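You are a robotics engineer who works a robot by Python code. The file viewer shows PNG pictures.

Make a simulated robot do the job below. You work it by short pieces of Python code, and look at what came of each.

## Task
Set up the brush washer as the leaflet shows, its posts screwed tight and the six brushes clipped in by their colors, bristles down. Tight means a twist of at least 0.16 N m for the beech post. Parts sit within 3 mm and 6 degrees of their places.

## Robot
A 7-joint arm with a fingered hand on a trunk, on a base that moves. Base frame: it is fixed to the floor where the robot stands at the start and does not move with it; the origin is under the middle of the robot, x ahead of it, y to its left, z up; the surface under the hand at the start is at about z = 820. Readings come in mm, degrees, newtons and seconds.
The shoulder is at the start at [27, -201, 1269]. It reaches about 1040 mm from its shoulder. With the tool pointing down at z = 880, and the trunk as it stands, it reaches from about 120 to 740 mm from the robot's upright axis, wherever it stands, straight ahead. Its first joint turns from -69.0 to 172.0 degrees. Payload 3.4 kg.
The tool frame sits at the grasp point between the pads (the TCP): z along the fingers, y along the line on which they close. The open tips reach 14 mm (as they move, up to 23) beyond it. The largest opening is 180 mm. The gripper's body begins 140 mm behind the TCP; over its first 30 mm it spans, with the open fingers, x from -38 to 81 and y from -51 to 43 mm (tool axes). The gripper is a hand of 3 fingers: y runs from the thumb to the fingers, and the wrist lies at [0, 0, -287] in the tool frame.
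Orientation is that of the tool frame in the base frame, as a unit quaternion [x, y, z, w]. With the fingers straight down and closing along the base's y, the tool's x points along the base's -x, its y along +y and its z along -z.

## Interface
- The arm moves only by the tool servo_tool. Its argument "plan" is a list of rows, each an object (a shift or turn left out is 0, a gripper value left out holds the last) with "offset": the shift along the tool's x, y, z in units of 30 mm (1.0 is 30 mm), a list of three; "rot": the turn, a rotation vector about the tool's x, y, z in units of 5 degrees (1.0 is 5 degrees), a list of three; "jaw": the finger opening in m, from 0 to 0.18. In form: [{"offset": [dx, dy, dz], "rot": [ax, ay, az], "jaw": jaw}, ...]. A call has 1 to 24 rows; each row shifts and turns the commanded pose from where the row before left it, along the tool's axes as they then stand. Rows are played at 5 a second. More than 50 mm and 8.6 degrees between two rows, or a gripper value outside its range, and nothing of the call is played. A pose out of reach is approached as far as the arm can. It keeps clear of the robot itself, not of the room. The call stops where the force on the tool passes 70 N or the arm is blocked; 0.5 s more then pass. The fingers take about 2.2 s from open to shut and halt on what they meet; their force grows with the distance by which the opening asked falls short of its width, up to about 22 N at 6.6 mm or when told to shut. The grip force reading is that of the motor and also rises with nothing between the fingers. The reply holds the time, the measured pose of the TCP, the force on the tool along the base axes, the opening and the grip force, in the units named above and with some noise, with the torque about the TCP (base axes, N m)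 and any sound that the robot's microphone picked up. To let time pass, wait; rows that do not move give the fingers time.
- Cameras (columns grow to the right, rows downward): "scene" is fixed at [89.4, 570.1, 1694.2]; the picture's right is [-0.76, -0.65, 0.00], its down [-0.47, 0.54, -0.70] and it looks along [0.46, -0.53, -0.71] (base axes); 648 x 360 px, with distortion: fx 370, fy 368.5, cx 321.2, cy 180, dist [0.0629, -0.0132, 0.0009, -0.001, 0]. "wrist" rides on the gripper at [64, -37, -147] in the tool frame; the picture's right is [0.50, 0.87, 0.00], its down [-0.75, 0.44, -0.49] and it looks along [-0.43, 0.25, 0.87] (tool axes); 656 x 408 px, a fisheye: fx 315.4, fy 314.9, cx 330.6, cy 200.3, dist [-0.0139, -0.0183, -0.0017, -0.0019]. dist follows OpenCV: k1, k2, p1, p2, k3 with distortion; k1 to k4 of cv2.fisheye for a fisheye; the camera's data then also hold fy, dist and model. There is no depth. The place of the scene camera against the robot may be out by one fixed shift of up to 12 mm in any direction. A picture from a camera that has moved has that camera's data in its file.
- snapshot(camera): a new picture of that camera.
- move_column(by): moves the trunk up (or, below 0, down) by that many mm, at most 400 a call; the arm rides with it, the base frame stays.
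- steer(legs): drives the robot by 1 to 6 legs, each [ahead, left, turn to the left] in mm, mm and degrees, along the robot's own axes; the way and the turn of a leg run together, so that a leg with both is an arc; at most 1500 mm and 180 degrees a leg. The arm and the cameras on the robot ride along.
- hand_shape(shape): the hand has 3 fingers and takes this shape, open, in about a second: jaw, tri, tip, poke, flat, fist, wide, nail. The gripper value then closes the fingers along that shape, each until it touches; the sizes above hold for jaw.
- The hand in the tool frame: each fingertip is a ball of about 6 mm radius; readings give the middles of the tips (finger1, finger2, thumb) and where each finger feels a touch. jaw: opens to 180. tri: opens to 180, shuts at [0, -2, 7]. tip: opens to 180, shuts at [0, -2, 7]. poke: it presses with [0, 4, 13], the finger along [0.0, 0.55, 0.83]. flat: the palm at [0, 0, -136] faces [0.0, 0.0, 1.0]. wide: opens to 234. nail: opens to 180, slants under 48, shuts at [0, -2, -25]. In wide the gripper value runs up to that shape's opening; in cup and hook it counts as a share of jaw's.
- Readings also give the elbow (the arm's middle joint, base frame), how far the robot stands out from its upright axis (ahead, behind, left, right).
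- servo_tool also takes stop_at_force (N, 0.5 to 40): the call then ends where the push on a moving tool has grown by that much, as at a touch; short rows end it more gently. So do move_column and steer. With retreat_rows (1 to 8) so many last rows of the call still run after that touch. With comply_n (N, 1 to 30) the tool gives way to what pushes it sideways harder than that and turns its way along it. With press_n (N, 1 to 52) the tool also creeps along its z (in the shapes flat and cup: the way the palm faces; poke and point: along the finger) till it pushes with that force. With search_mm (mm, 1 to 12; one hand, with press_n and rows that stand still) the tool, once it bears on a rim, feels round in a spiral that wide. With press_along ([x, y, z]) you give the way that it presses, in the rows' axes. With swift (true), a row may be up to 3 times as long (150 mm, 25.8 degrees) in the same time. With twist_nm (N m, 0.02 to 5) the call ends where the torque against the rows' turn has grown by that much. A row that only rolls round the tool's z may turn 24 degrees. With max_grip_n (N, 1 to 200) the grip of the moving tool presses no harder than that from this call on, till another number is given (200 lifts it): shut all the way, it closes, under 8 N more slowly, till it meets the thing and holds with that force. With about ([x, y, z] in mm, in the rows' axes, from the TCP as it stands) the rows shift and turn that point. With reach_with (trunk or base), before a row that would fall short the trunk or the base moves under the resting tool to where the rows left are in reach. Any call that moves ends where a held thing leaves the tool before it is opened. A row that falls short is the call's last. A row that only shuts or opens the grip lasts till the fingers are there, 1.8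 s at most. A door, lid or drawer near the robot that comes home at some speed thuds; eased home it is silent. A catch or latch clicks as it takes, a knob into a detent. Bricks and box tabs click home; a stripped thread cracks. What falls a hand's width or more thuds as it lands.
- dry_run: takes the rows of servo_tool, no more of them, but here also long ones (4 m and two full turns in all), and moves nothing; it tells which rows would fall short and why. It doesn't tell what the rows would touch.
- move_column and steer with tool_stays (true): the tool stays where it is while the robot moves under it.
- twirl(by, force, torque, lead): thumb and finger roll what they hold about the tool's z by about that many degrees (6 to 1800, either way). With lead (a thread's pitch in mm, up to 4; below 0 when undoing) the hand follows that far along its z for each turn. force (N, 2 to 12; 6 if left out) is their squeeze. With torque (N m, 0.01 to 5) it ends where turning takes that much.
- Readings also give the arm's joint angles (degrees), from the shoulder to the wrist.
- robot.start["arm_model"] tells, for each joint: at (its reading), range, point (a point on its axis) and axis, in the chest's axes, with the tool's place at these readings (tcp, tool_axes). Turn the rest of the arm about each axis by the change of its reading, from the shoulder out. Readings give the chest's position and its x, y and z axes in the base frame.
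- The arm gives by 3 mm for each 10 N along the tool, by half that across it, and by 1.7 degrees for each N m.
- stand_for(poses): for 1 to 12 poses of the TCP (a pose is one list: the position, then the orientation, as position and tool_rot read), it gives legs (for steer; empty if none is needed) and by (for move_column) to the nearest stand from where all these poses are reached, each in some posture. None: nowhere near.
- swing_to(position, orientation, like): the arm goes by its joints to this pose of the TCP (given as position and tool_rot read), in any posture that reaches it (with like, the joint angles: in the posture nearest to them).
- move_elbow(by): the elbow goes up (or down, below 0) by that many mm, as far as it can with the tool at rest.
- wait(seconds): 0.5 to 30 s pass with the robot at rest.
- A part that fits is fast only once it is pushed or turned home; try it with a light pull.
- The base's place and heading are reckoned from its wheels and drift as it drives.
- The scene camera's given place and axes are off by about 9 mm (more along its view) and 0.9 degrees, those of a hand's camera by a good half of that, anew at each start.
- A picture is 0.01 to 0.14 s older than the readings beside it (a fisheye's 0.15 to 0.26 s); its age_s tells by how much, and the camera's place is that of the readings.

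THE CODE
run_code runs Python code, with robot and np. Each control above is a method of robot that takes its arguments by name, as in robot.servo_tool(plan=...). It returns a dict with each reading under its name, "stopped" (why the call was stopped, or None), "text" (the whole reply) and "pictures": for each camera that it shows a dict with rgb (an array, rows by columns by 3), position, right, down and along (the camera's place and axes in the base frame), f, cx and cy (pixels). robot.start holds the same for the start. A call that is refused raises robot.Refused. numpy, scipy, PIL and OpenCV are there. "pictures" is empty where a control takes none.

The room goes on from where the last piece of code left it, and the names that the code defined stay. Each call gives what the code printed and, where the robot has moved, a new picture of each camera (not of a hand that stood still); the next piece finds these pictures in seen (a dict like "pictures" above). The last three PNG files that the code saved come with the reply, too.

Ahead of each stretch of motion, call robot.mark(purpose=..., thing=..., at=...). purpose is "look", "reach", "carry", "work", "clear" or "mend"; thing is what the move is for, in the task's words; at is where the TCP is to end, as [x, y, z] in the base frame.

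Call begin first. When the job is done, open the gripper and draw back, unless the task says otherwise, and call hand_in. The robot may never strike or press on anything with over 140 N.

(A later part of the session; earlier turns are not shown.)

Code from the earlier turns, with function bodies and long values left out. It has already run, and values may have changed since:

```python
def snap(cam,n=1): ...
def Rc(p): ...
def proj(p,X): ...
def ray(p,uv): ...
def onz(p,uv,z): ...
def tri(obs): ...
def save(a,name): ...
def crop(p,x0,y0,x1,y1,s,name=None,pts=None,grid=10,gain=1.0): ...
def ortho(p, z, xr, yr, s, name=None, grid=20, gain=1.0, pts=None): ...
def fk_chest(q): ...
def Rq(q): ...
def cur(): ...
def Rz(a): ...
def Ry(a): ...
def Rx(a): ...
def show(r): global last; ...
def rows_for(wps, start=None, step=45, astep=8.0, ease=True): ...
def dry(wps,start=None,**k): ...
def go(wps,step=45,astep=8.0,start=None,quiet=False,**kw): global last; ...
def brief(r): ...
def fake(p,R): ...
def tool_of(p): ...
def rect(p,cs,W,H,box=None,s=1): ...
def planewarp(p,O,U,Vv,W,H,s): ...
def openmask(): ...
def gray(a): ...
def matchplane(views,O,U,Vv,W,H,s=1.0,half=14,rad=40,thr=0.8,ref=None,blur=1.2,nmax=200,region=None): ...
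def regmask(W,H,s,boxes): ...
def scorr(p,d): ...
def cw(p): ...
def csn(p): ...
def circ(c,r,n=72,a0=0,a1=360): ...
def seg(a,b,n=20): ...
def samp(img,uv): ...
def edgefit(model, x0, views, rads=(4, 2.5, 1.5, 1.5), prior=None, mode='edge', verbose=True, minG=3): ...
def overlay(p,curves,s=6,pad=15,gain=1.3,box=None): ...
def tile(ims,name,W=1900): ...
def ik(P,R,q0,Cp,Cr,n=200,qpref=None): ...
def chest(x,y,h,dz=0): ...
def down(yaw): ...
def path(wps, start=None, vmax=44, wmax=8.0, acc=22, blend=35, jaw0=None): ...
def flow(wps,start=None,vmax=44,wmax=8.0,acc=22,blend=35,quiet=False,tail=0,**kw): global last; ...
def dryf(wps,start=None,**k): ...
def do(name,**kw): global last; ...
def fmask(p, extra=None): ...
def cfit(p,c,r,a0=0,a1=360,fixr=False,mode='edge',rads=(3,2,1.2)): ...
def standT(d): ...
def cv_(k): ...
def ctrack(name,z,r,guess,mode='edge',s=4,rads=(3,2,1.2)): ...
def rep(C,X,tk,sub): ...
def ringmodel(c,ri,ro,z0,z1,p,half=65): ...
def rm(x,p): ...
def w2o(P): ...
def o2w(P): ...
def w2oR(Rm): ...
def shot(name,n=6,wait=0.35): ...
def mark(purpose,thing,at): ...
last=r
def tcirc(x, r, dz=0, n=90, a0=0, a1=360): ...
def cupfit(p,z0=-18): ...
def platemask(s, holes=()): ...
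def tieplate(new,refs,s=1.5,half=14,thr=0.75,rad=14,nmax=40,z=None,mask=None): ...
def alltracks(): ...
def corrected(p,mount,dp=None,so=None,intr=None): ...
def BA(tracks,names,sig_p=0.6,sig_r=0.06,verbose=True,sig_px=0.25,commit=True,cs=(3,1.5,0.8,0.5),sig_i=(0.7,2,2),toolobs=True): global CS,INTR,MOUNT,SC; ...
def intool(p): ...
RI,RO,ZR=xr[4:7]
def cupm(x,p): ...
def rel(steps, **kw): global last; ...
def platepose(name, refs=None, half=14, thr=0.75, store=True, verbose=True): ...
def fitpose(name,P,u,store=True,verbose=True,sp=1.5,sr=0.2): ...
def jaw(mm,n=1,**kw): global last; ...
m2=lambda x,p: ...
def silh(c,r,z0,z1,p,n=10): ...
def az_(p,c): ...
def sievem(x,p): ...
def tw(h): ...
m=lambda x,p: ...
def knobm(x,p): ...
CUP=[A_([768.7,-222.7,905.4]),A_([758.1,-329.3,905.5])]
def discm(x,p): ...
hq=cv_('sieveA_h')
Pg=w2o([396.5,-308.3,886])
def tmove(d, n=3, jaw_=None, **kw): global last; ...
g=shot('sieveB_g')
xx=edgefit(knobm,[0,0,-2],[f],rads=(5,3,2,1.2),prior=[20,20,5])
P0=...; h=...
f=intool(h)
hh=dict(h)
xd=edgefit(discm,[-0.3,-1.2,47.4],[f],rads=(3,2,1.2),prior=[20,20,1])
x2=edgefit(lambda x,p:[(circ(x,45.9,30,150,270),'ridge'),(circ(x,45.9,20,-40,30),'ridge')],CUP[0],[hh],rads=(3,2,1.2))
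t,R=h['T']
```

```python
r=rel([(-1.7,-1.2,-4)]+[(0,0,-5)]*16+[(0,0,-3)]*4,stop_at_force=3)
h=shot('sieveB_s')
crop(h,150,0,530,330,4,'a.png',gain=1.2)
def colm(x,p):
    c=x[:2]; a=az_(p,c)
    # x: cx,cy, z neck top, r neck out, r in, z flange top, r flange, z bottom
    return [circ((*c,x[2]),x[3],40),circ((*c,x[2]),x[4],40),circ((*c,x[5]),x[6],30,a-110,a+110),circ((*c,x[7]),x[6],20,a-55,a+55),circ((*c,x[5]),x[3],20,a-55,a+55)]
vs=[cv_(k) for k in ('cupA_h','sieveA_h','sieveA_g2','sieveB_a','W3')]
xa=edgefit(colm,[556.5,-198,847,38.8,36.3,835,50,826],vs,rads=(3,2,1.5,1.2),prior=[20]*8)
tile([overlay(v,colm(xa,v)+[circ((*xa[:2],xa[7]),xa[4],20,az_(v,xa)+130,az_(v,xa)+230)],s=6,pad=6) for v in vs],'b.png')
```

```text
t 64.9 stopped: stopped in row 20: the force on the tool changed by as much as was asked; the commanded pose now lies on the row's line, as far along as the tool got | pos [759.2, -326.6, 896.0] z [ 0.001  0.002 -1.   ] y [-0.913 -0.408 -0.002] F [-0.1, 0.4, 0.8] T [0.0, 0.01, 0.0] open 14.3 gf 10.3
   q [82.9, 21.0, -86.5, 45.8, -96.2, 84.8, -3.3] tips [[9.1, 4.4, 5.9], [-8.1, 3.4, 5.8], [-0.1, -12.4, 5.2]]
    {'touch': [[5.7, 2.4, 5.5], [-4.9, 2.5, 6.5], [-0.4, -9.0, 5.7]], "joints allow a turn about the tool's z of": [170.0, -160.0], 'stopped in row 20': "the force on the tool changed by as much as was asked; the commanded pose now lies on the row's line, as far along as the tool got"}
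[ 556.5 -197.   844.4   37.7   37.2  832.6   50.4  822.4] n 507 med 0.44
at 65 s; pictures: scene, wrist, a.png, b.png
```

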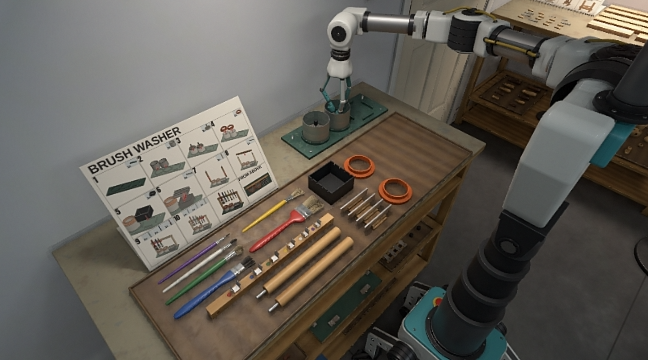

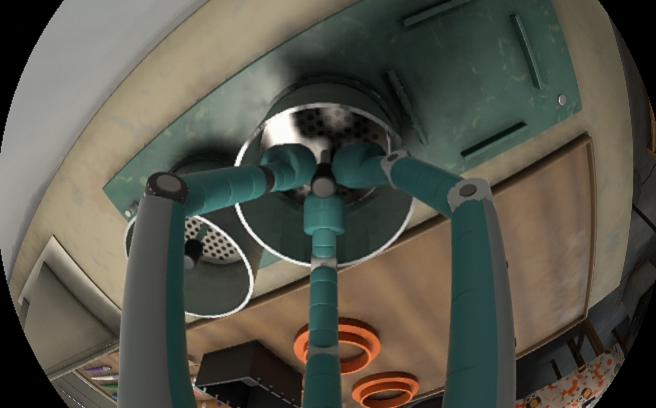

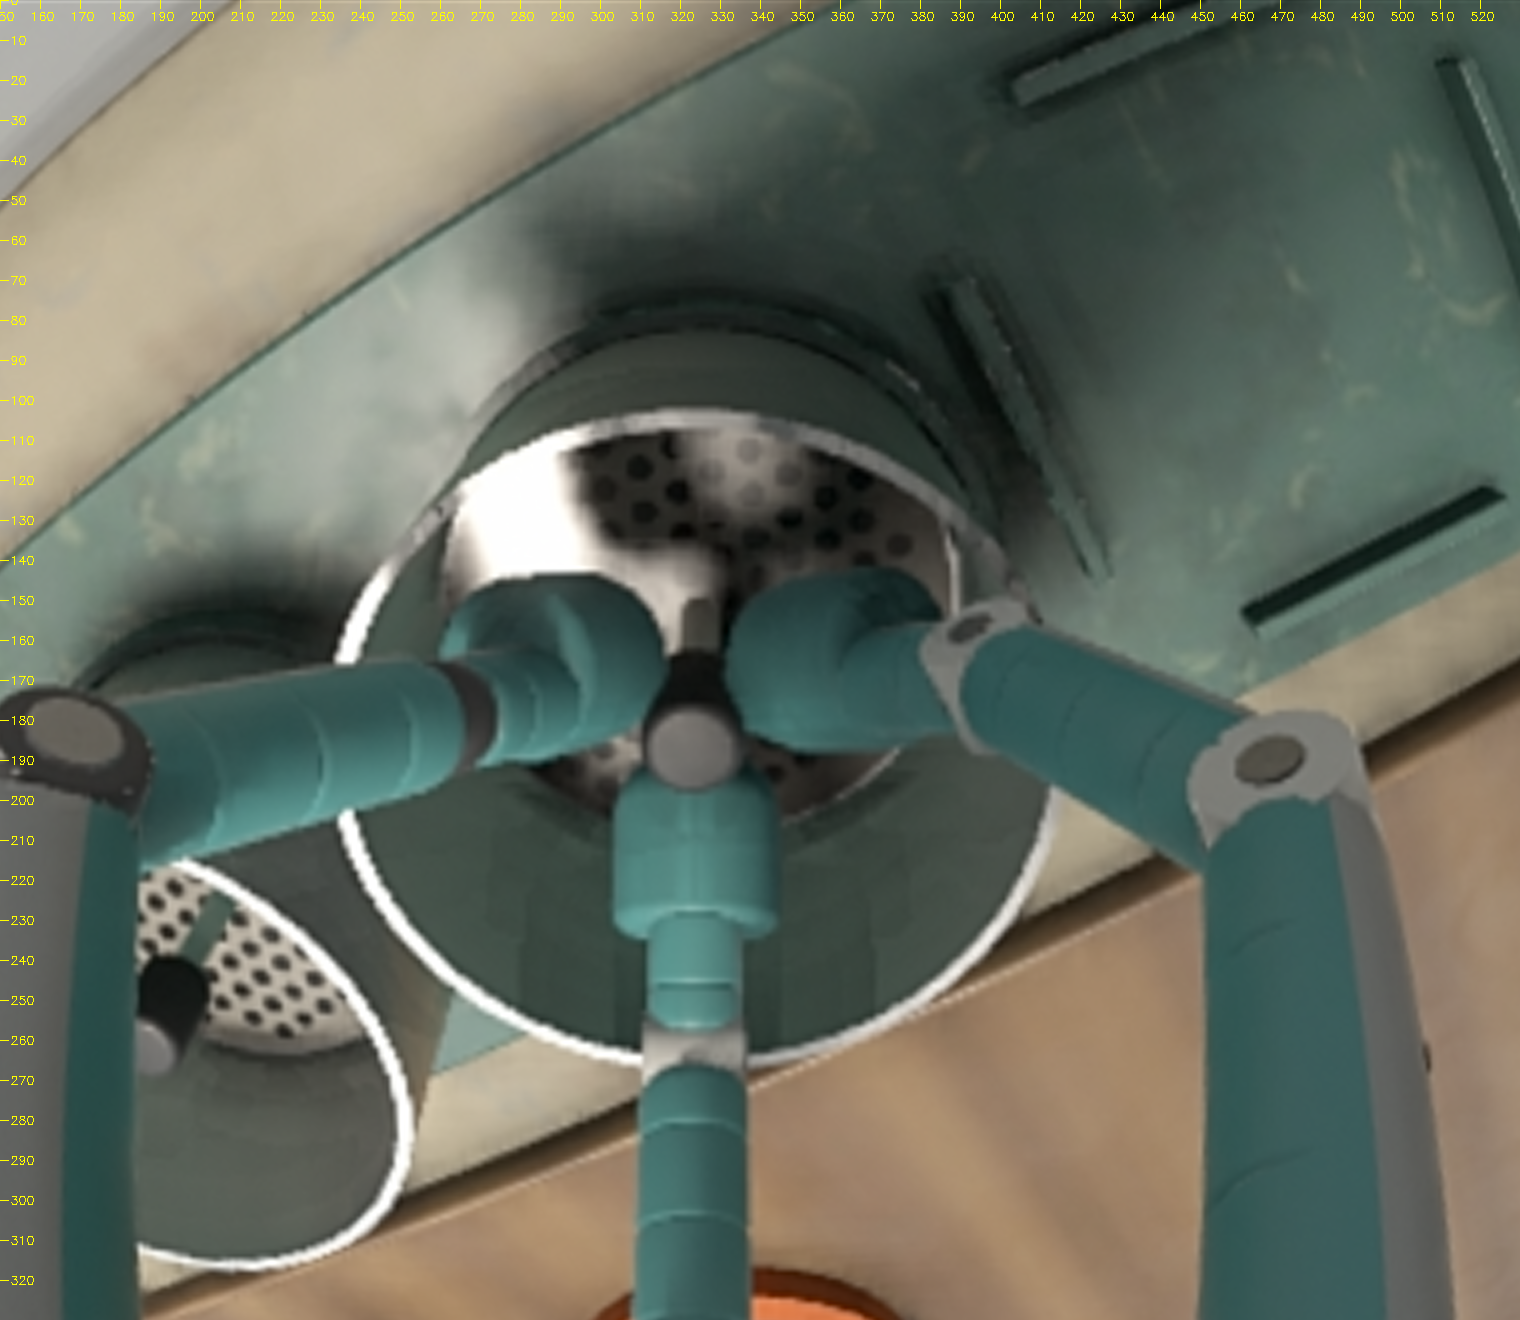

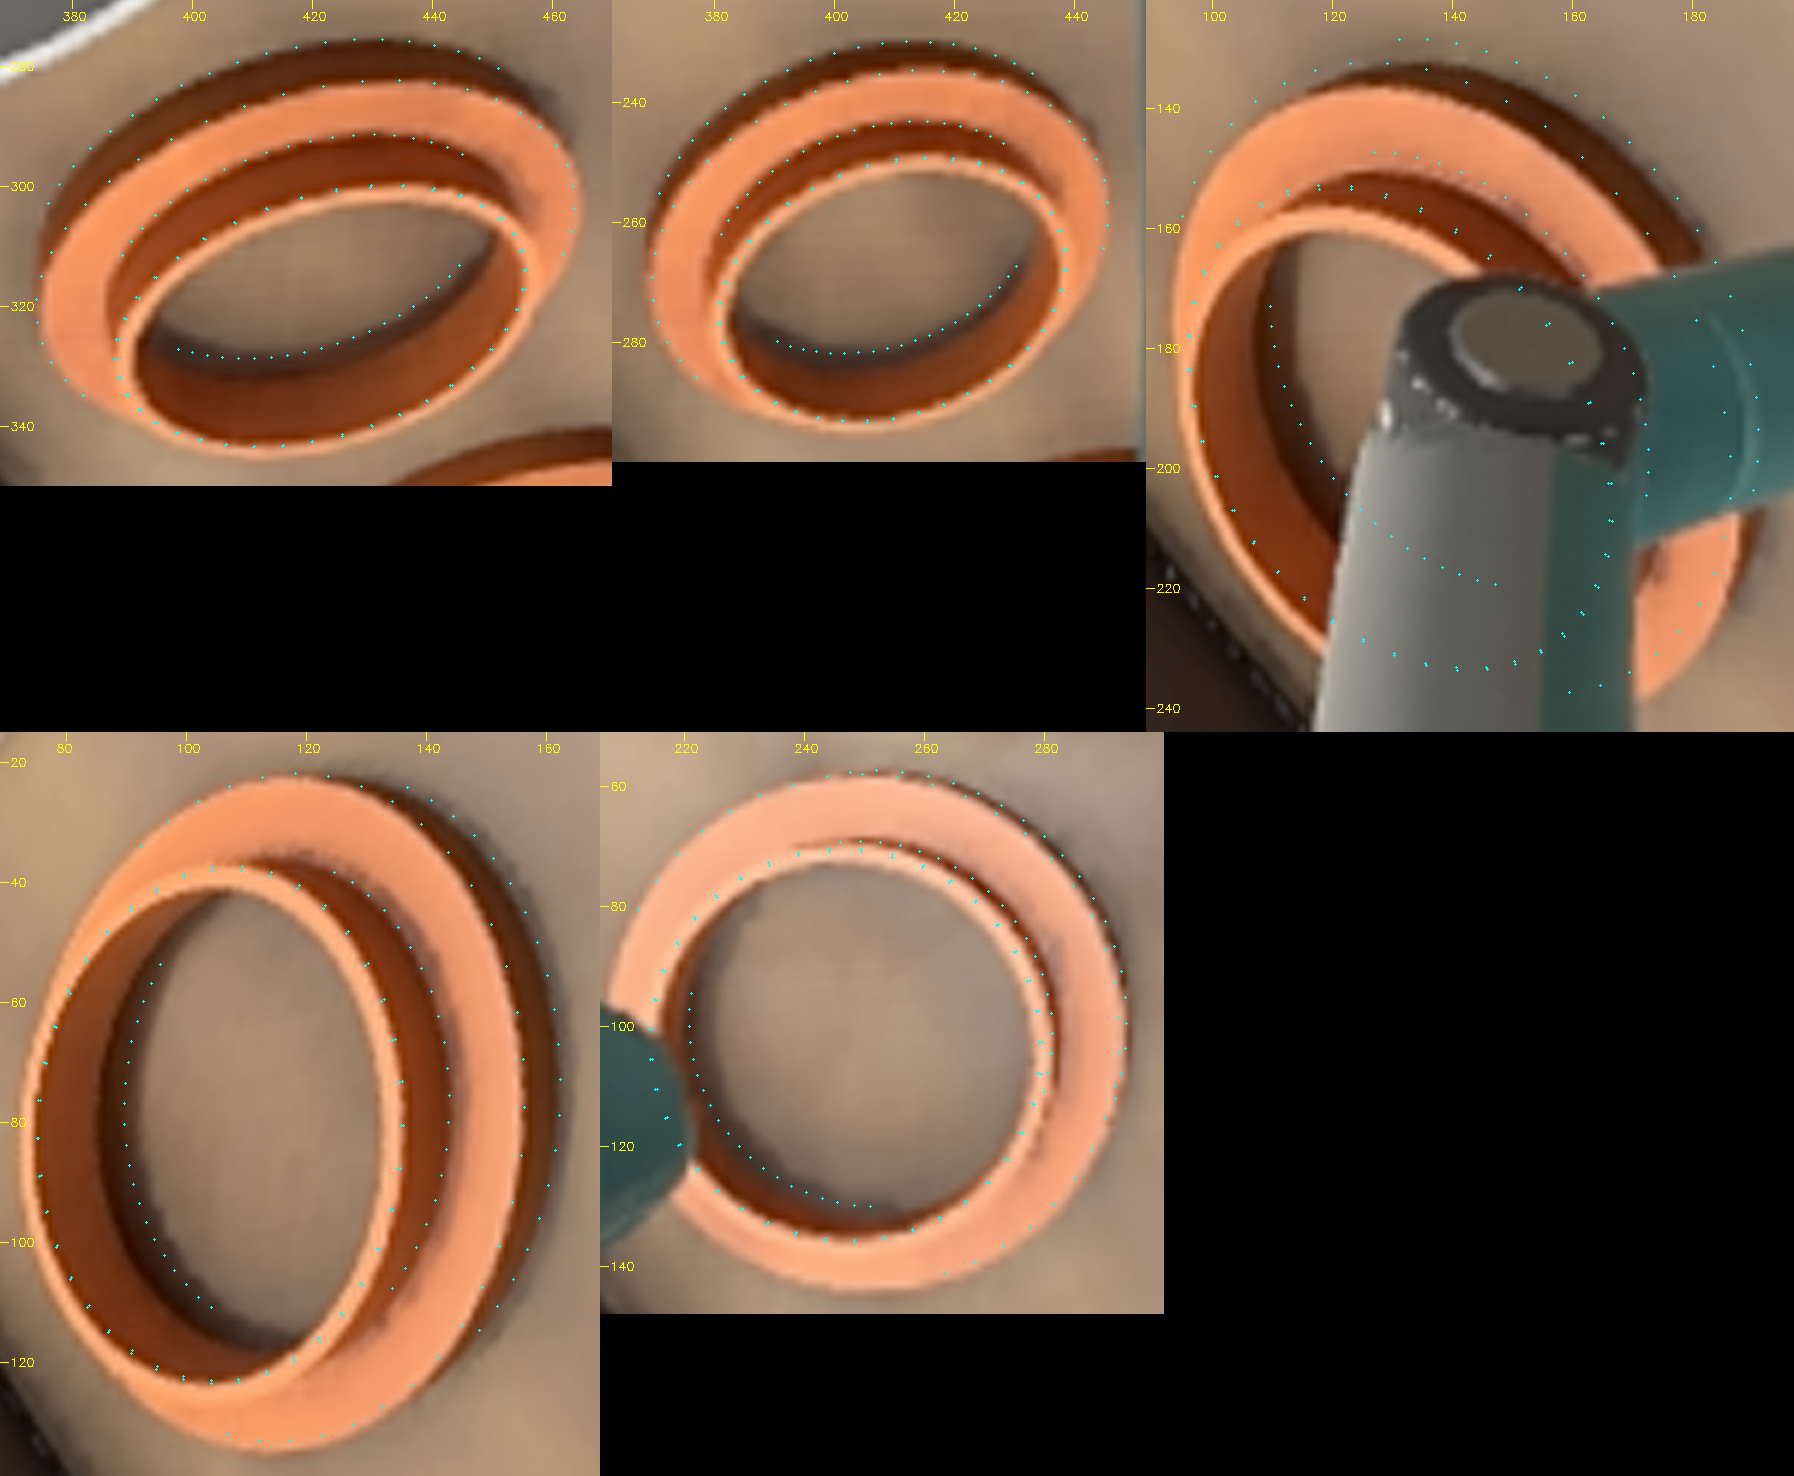

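```python
P0=cur()[0]
mark('clear','sieve',P0+[0,0,50])
jaw(23)
Pg=w2o([556.5,-197.5,850])
mark('reach','collar',Pg)
flow([(P0+[0,0,55],None,23),(Pg+[60,-35,90],down(114),88),(Pg+[0,0,65],None,88),(Pg+[0,0,26],None)],blend=25,acc=14,vmax=36)
h=shot('colA_a'); f=intool(h); f.pop('mask')
def colt(x,p): # tool frame: x,y,z of the neck's top; radii
    return [(circ(x[:3],x[3],40),'edge'),(circ(x[:3],x[4],40),'edge'),(circ((x[0],x[1],x[2]+x[6]),x[5],40),'edge')]
xx=edgefit(lambda x,p:[(circ(x[:3],37.4,60),'ridge')],[0,0,29.5],[f],rads=(7,5,3),prior=[20,20,3])
xx=edgefit(colt,[*xx,38.7,36.1,50.4,12],[f],rads=(2,1.5,1.2),prior=[20,20,3,1,1,.1,2])
crop(h,200,40,460,270,6,'a.png',grid=20,gain=1.1,pts=proj(f,np.vstack([c[0] for c in colt(xx,f)]+[np.array(last['fingertips'])])))
```

```text
t 66.3 stopped: None | pos [757.2, -326.7, 894.6] z [ 0.003  0.001 -1.   ] y [-0.913 -0.408 -0.003] F [-0.4, -0.2, 0.2] T [0.01, 0.0, 0.02] open 21.3 gf 0.1
   q [82.9, 21.2, -86.5, 46.2, -96.2, 84.8, -3.1] tips [[15.1, 9.1, 6.9], [-15.1, 8.5, 6.5], [0.2, -17.9, 8.5]]
    {'mean force': [0.05, 0.07, 0.27], "joints allow a turn about the tool's z of": [170.0, -160.0]}
t 69.2 stopped: None | pos [559.7, -195.7, 878.4] z [ 0.003  0.001 -1.   ] y [-0.913 -0.408 -0.003] F [0.1, -0.6, 0.7] T [0.01, 0.02, -0.02] open 88.2 gf 0.1
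   q [79.4, 27.1, -89.2, 92.0, -101.1, 85.8, 37.1] tips [[42.5, 24.7, 6.6], [-44.0, 24.8, 7.7], [-0.3, -50.7, 7.3]]
    {"joints allow a turn about the tool's z of": [140.0, -210.0]}
[-2.3  3.7 34.3] n 63 med 0.5
[-2.6  3.8 32.9 38.9 35.7 50.4 13.1] n 119 med 0.12
at 69 s; pictures: scene, wrist, a.png
```

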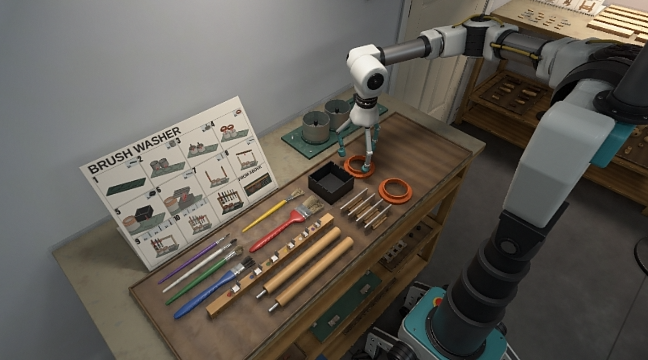

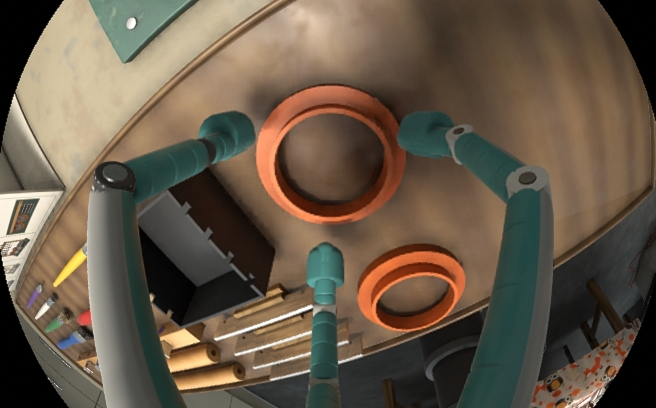

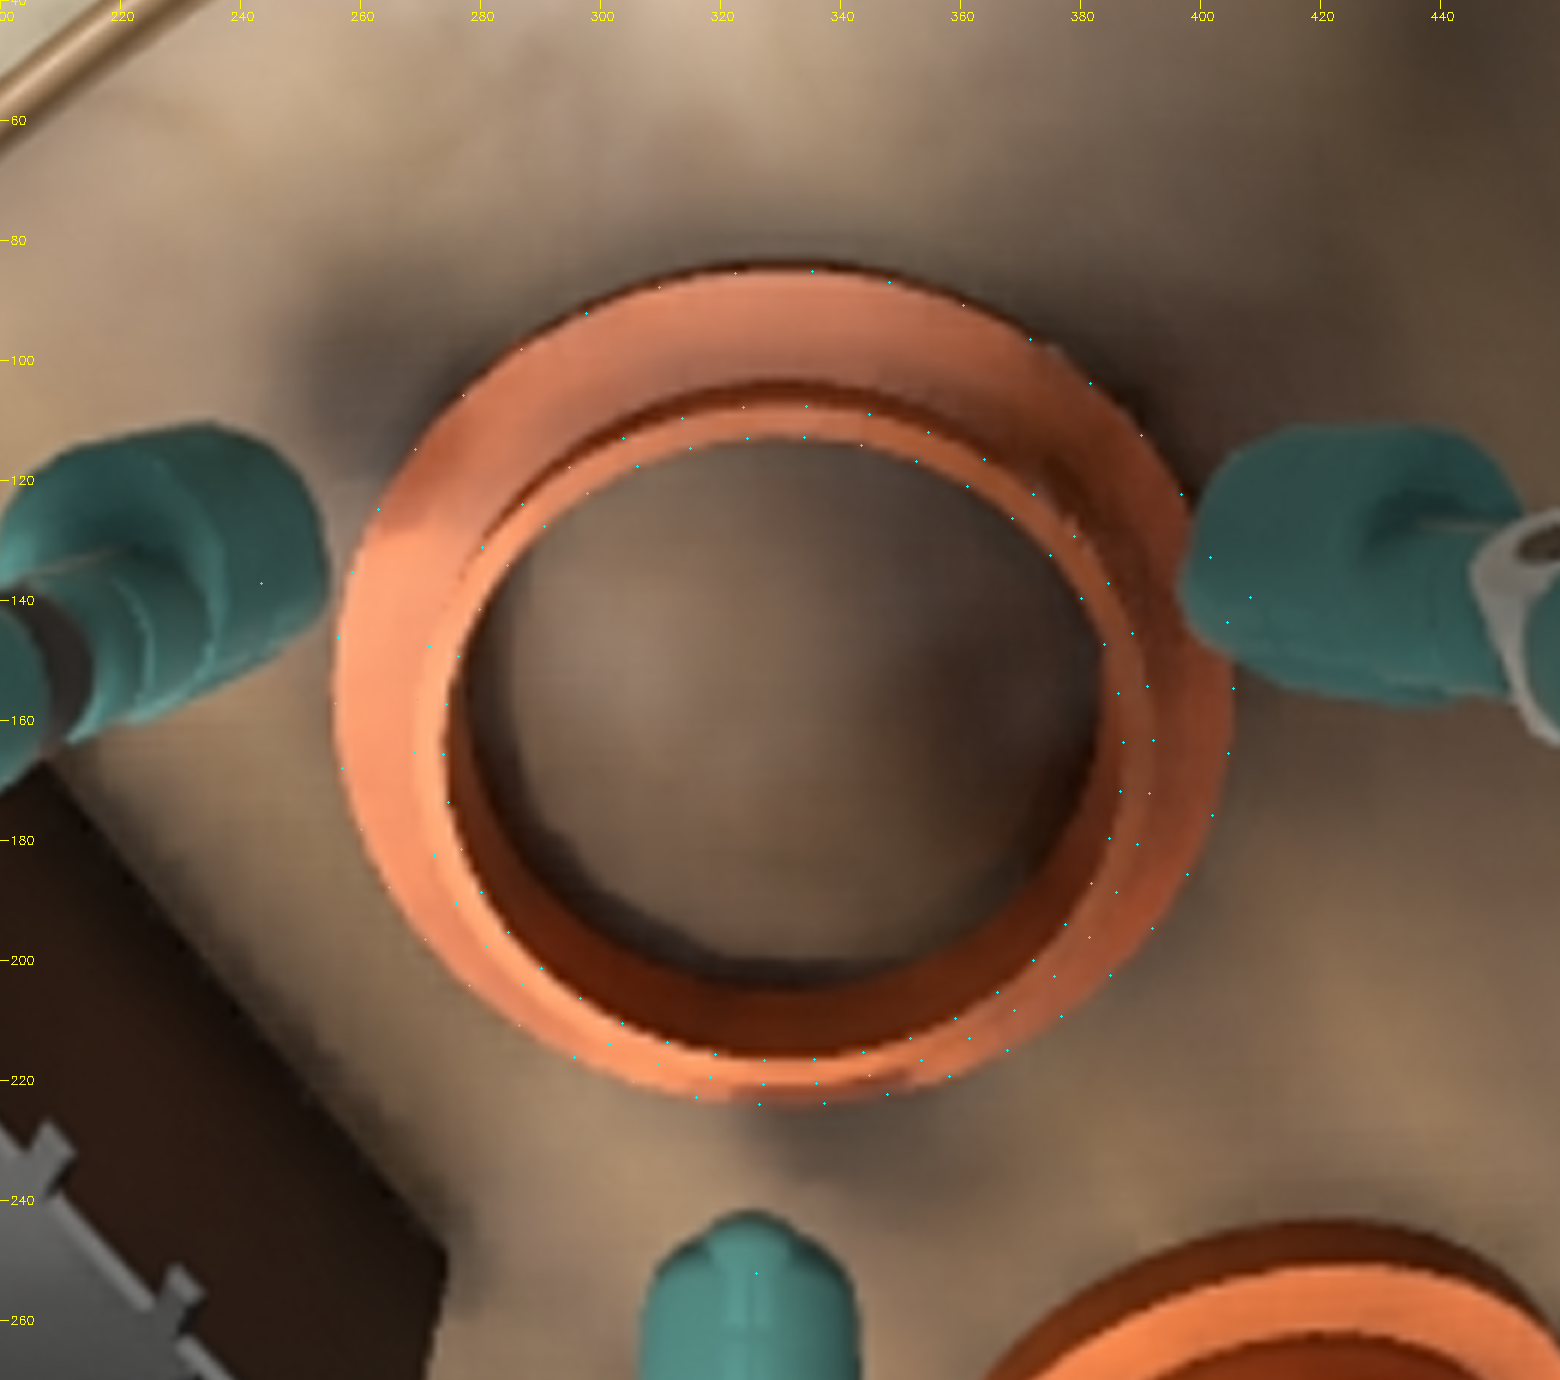

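```python
COL=xx[3:].copy()
tmove([-2.6,3.8,31.2],6,stop_at_force=3)
jaw(69,2,max_grip_n=12)
g=shot('colA_g'); f=intool(g); f.pop('mask')
def colfit(f,x0,rads=(4,3,2,1.2)):
    def m(x,p): return [(tcirc(x,COL[0],0,40),'+'),(tcirc(x,COL[1],0,40),'-'),(tcirc(x,COL[2],COL[3],16,-70,10),'edge'),(tcirc(x,COL[2],COL[3],10,55,125),'edge'),(tcirc(x,COL[2],COL[3],10,175,245),'edge')]
    xx=edgefit(lambda x,p:[(circ(x[:3],37.3,60),'ridge')],x0[:3],[f],rads=(5,3),prior=[20,20,3],verbose=False)
    xx=edgefit(lambda x,p:[(c[0],'edge') for c in m(x,p)],[*xx,0,0],[f],rads=(2,1.5,1.2),prior=[20,20,3,1,1])
    return xx,np.vstack([c[0] for c in m(xx,f)])
xg,P=colfit(f,[0,0,1.5])
crop(g,200,40,460,280,6,'a.png',grid=20,gain=1.1,pts=proj(f,P))
```

```text
t 71.4 stopped: stopped in row 6: the force on the tool changed by as much as was asked; the commanded pose now lies on the row's line, as far along as the tool got | pos [555.4, -193.6, 849.4] z [ 0.002 -0.001 -1.   ] y [-0.913 -0.408 -0.001] F [0.6, 1.2, 0.5] T [-0.04, 0.03, -0.03] open 87.6 gf 0.1
   q [77.1, 26.8, -90.4, 91.4, -103.1, 83.7, 37.2] tips [[42.5, 24.7, 6.6], [-44.0, 24.8, 7.7], [0.6, -50.0, 6.7]]
    {'touch': [[42.4, 25.6, 12.8], None, None], "joints allow a turn about the tool's z of": [140.0, -210.0], 'stopped in row 6': "the force on the tool changed by as much as was asked; the commanded pose now lies on the row's line, as far along as the tool got"}
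t 72.8 stopped: None | pos [555.7, -193.8, 849.7] z [ 0.002 -0.001 -1.   ] y [-0.913 -0.408 -0.001] F [0.6, 0.1, 1.7] T [-0.02, 0.13, 0.03] open 79.7 gf 12.3
   q [77.1, 26.8, -90.3, 91.3, -103.0, 83.7, 37.1] tips [[40.9, 23.8, 6.8], [-41.1, 24.6, 6.8], [0.0, -44.2, 6.7]]
    {'mean force': [0.0, 0.08, 1.5], 'touch': [[42.9, 23.3, 13.9], [-43.8, 20.7, 14.1], [-1.5, -40.4, 7.1]], "joints allow a turn about the tool's z of": [140.0, -210.0]}
[ 0.2 -2.5  1.   0.3  0.1] n 115 med 0.12
at 73 s; pictures: scene, wrist, a.png
```

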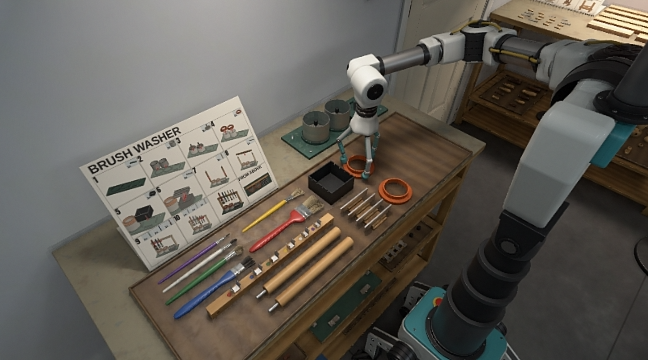

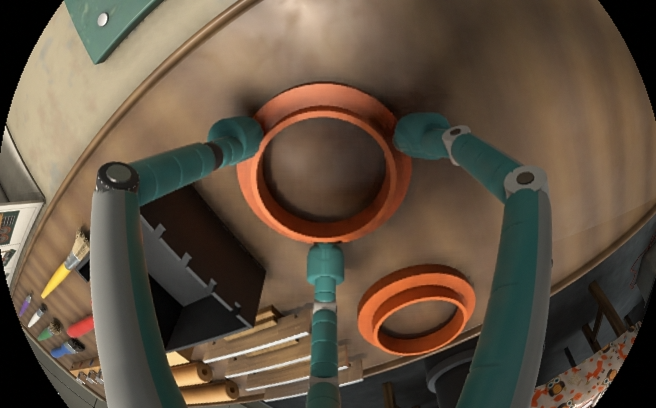

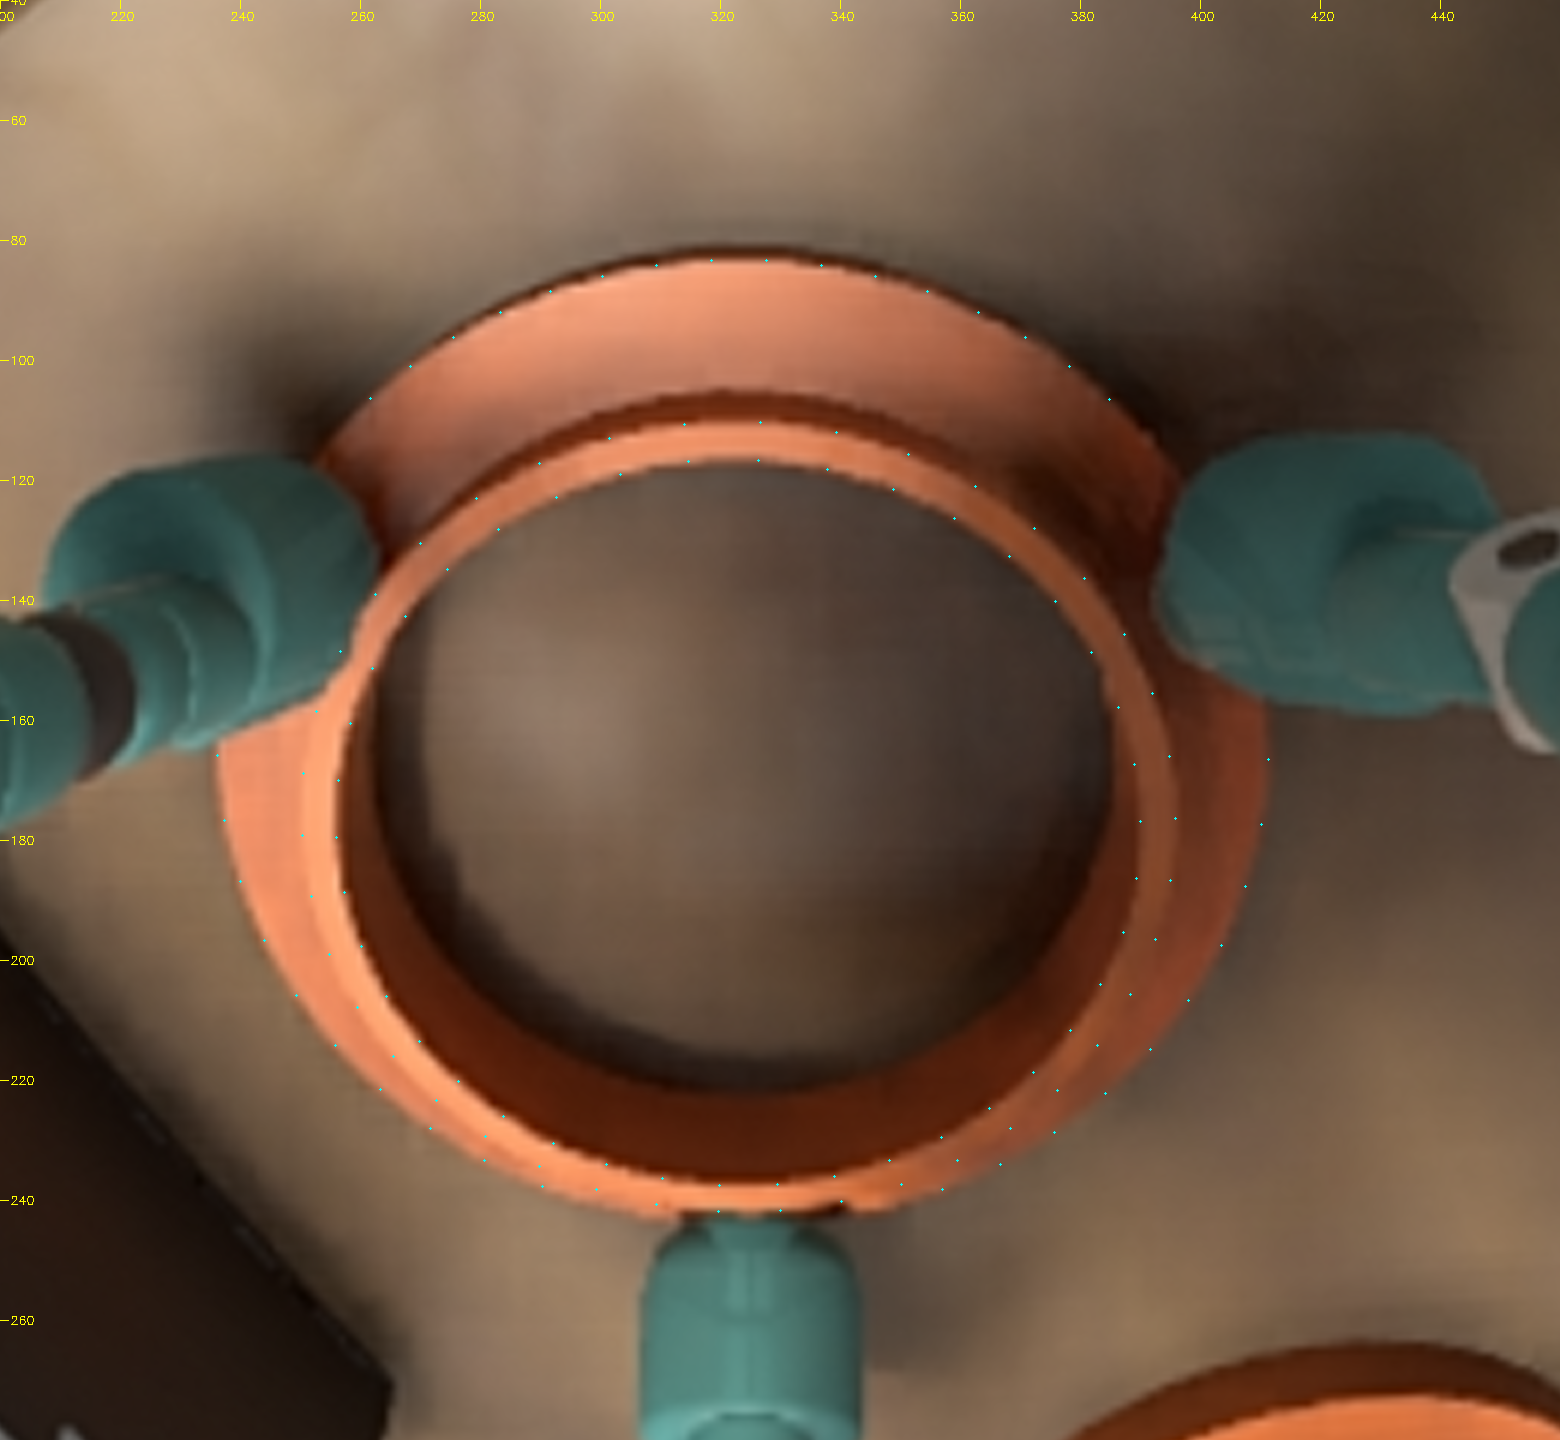

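```python
rel([(0,0,2.0,70),(0,0,0),(0,0,0)],max_grip_n=12)
g=shot('colA_g2'); f=intool(g); f.pop('mask')
xg,P=colfit(f,[0,0,2])
crop(g,200,40,460,280,5,'a.png',grid=20,gain=1.1,pts=proj(f,P))
```

```text
t 73.5 stopped: None | pos [554.5, -194.1, 851.5] z [ 0.003  0.001 -1.   ] y [-0.913 -0.408 -0.003] F [0.5, 0.0, -0.3] T [0.0, -0.01, -0.02] open 79.7 gf 12.0
   q [77.3, 26.9, -90.3, 91.5, -103.0, 83.8, 37.2] tips [[40.9, 23.8, 6.8], [-41.1, 24.6, 6.8], [0.4, -43.8, 6.3]]
    {'mean force': [-0.29, -0.21, -0.22], 'touch': [[42.8, 23.7, 14.1], [-43.9, 20.5, 13.9], [-0.3, -41.5, 7.4]], "joints allow a turn about the tool's z of": [140.0, -210.0]}
[ 0.1 -2.   0.7  1.   0. ] n 112 med 0.13
at 74 s; pictures: scene, wrist, a.png
```

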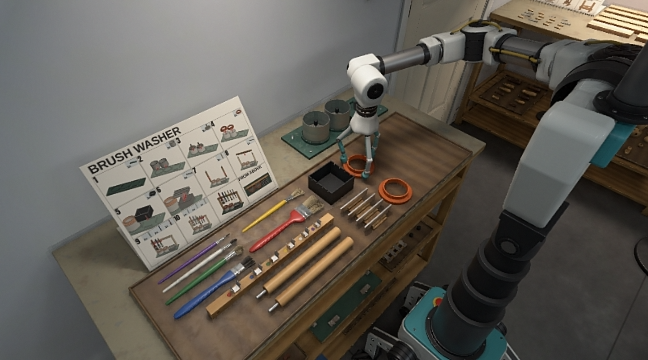

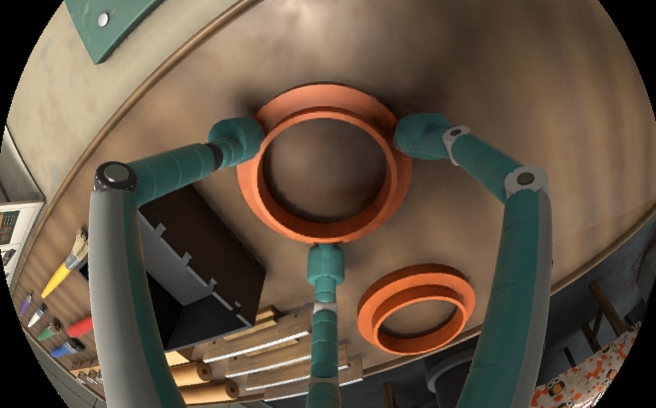

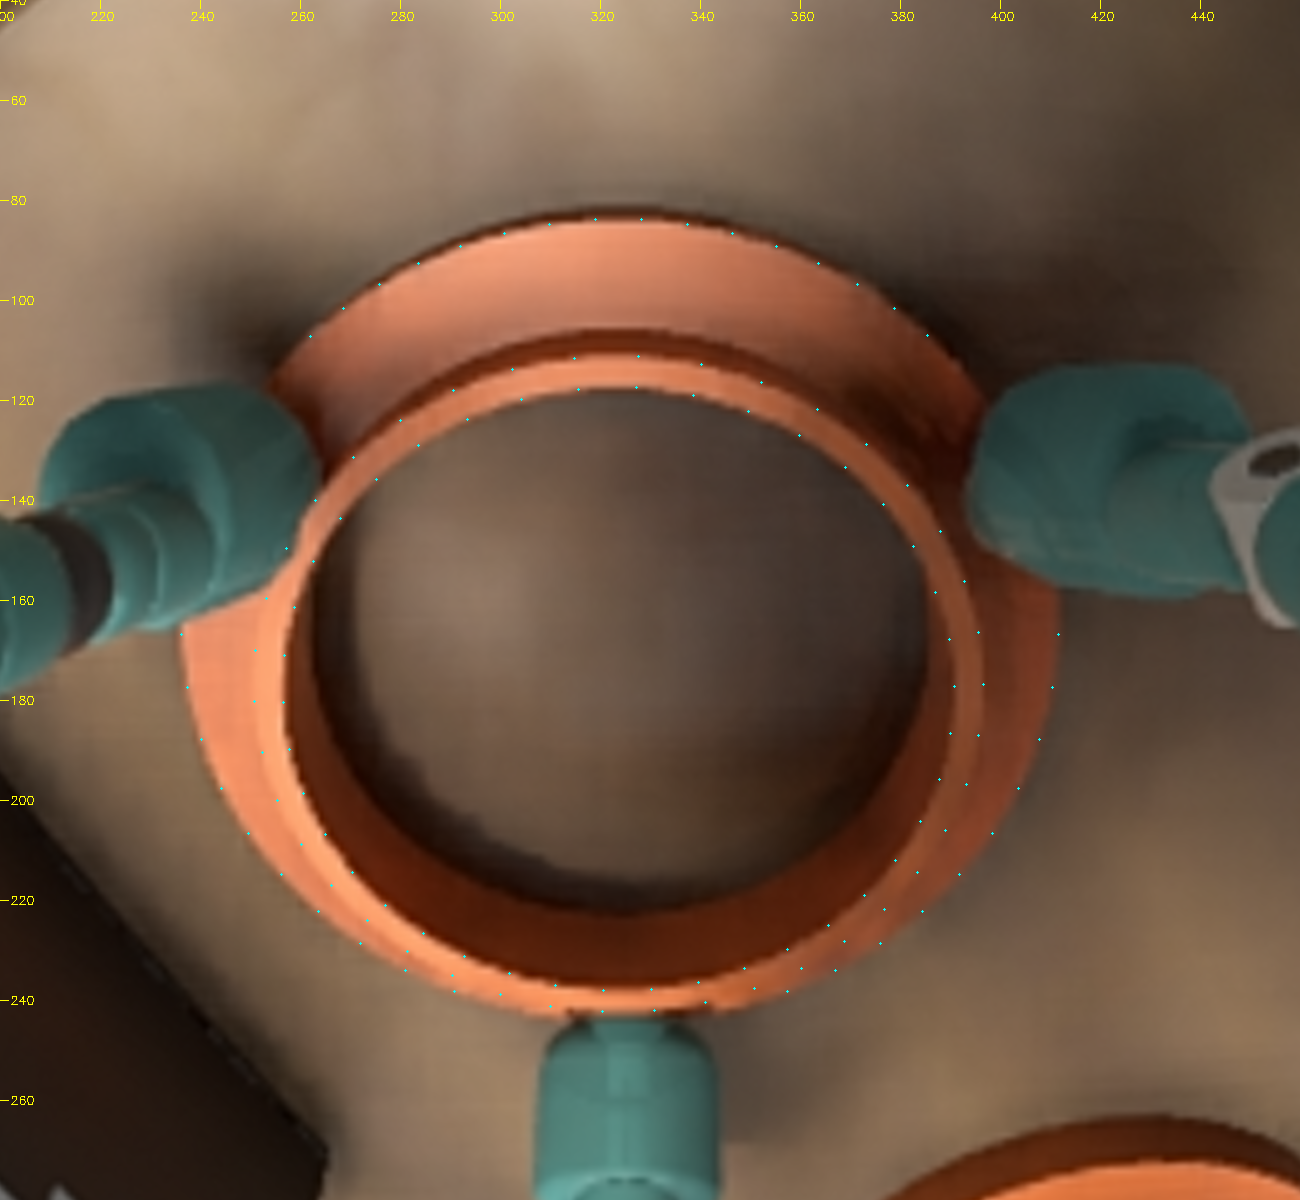

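```python
mark('mend','collar',cur()[0]+[0,0,1])
rel([(0,0,-1.5),(0,0,0,87),(0,0,2.5),(0,0,0)])
g=shot('colA_g3'); f=intool(g); f.pop('mask')
xg,P=colfit(f,[0,-1,3.5])
```

```text
t 75.1 stopped: None | pos [555.0, -194.9, 853.4] z [ 0.003  0.001 -1.   ] y [-0.913 -0.408 -0.003] F [0.3, 0.1, -0.1] T [0.0, -0.01, 0.01] open 87.8 gf 0.0
   q [77.4, 27.1, -90.2, 91.8, -102.9, 83.9, 37.3] tips [[43.1, 25.6, 7.5], [-42.8, 24.2, 7.4], [-0.5, -51.1, 7.5]]
    {"joints allow a turn about the tool's z of": [140.0, -210.0]}
[ 0.2 -3.1  2.7  0.2 -0.1] n 116 med 0.12
at 75 s; pictures: scene, wrist
```

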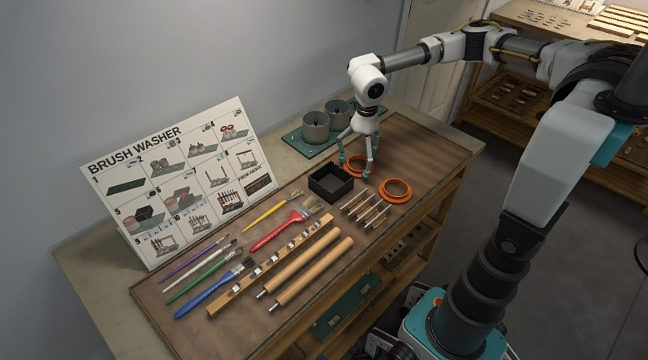

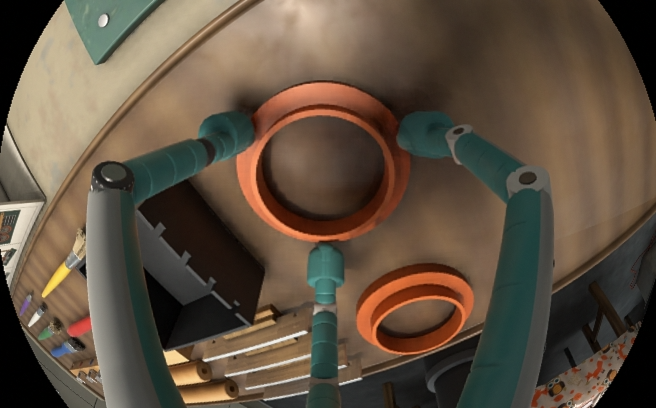

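```python
tmove([0,-2.5,-0.4],1)
jaw(70,2,max_grip_n=11)
g=shot('colA_g4'); f=intool(g); f.pop('mask')
xg,P=colfit(f,[0,0,3])
ok='touch' in last and all(t is not None and t[2]<11 for t in last['touch']); print(ok)
if ok:
    Ph=w2o([*CUP[0][:2],945]); mark('carry','collar',Ph); P0=cur()[0]
    flow([(P0+[0,0,75],None),(Ph+[-90,10,20],down(114)),(Ph,None)],vmax=36,acc=10)
    h=shot('colA_h')
    crop(h,0,0,656,408,2.8,'b.png',grid=20,gain=1.3)
```

```text
t 75.7 stopped: None | pos [556.5, -193.9, 854.1] z [ 0.003  0.001 -1.   ] y [-0.913 -0.408 -0.003] F [0.3, -0.4, -0.2] T [-0.01, 0.03, 0.03] open 87.8 gf 0.1
   q [77.5, 27.0, -90.1, 91.7, -102.8, 84.0, 37.2] tips [[43.1, 25.6, 7.5], [-42.8, 24.2, 7.4], [-0.5, -51.1, 7.5]]
    {"joints allow a turn about the tool's z of": [140.0, -210.0]}
t 77.3 stopped: None | pos [556.6, -193.8, 854.1] z [ 0.003  0.001 -1.   ] y [-0.913 -0.408 -0.003] F [0.1, -0.1, -1.1] T [-0.01, -0.03, -0.03] open 72.4 gf 7.9
   q [77.5, 27.0, -90.1, 91.7, -102.8, 84.0, 37.2] tips [[37.5, 21.1, 7.0], [-36.4, 20.9, 6.6], [-0.5, -42.8, 6.9]]
    {'mean force': [0.03, 0.06, -0.02], 'touch': [[33.4, 19.6, 6.2], [-34.3, 19.1, 6.8], [-0.9, -38.2, 6.9]], "joints allow a turn about the tool's z of": [140.0, -210.0]}
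[ 0.1  0.1  5.3  0.4 -0.1] n 115 med 0.15
True
t 80.1 stopped: None | pos [771.3, -220.8, 942.5] z [-0.007  0.004 -1.   ] y [-0.913 -0.408  0.004] F [-0.3, 0.2, -0.7] T [-0.02, 0.0, -0.01] open 72.4 gf 7.3
   q [86.5, 7.9, -84.8, 36.5, -96.4, 89.0, 0.3] tips [[37.5, 21.1, 7.0], [-36.4, 20.9, 6.6], [-0.5, -42.8, 6.9]]
    {'touch': [[33.2, 19.0, 7.8], [-34.1, 19.1, 6.7], [-1.2, -37.9, 7.2]], "joints allow a turn about the tool's z of": [170.0, -170.0]}
at 80 s; pictures: scene, wrist, b.png
```

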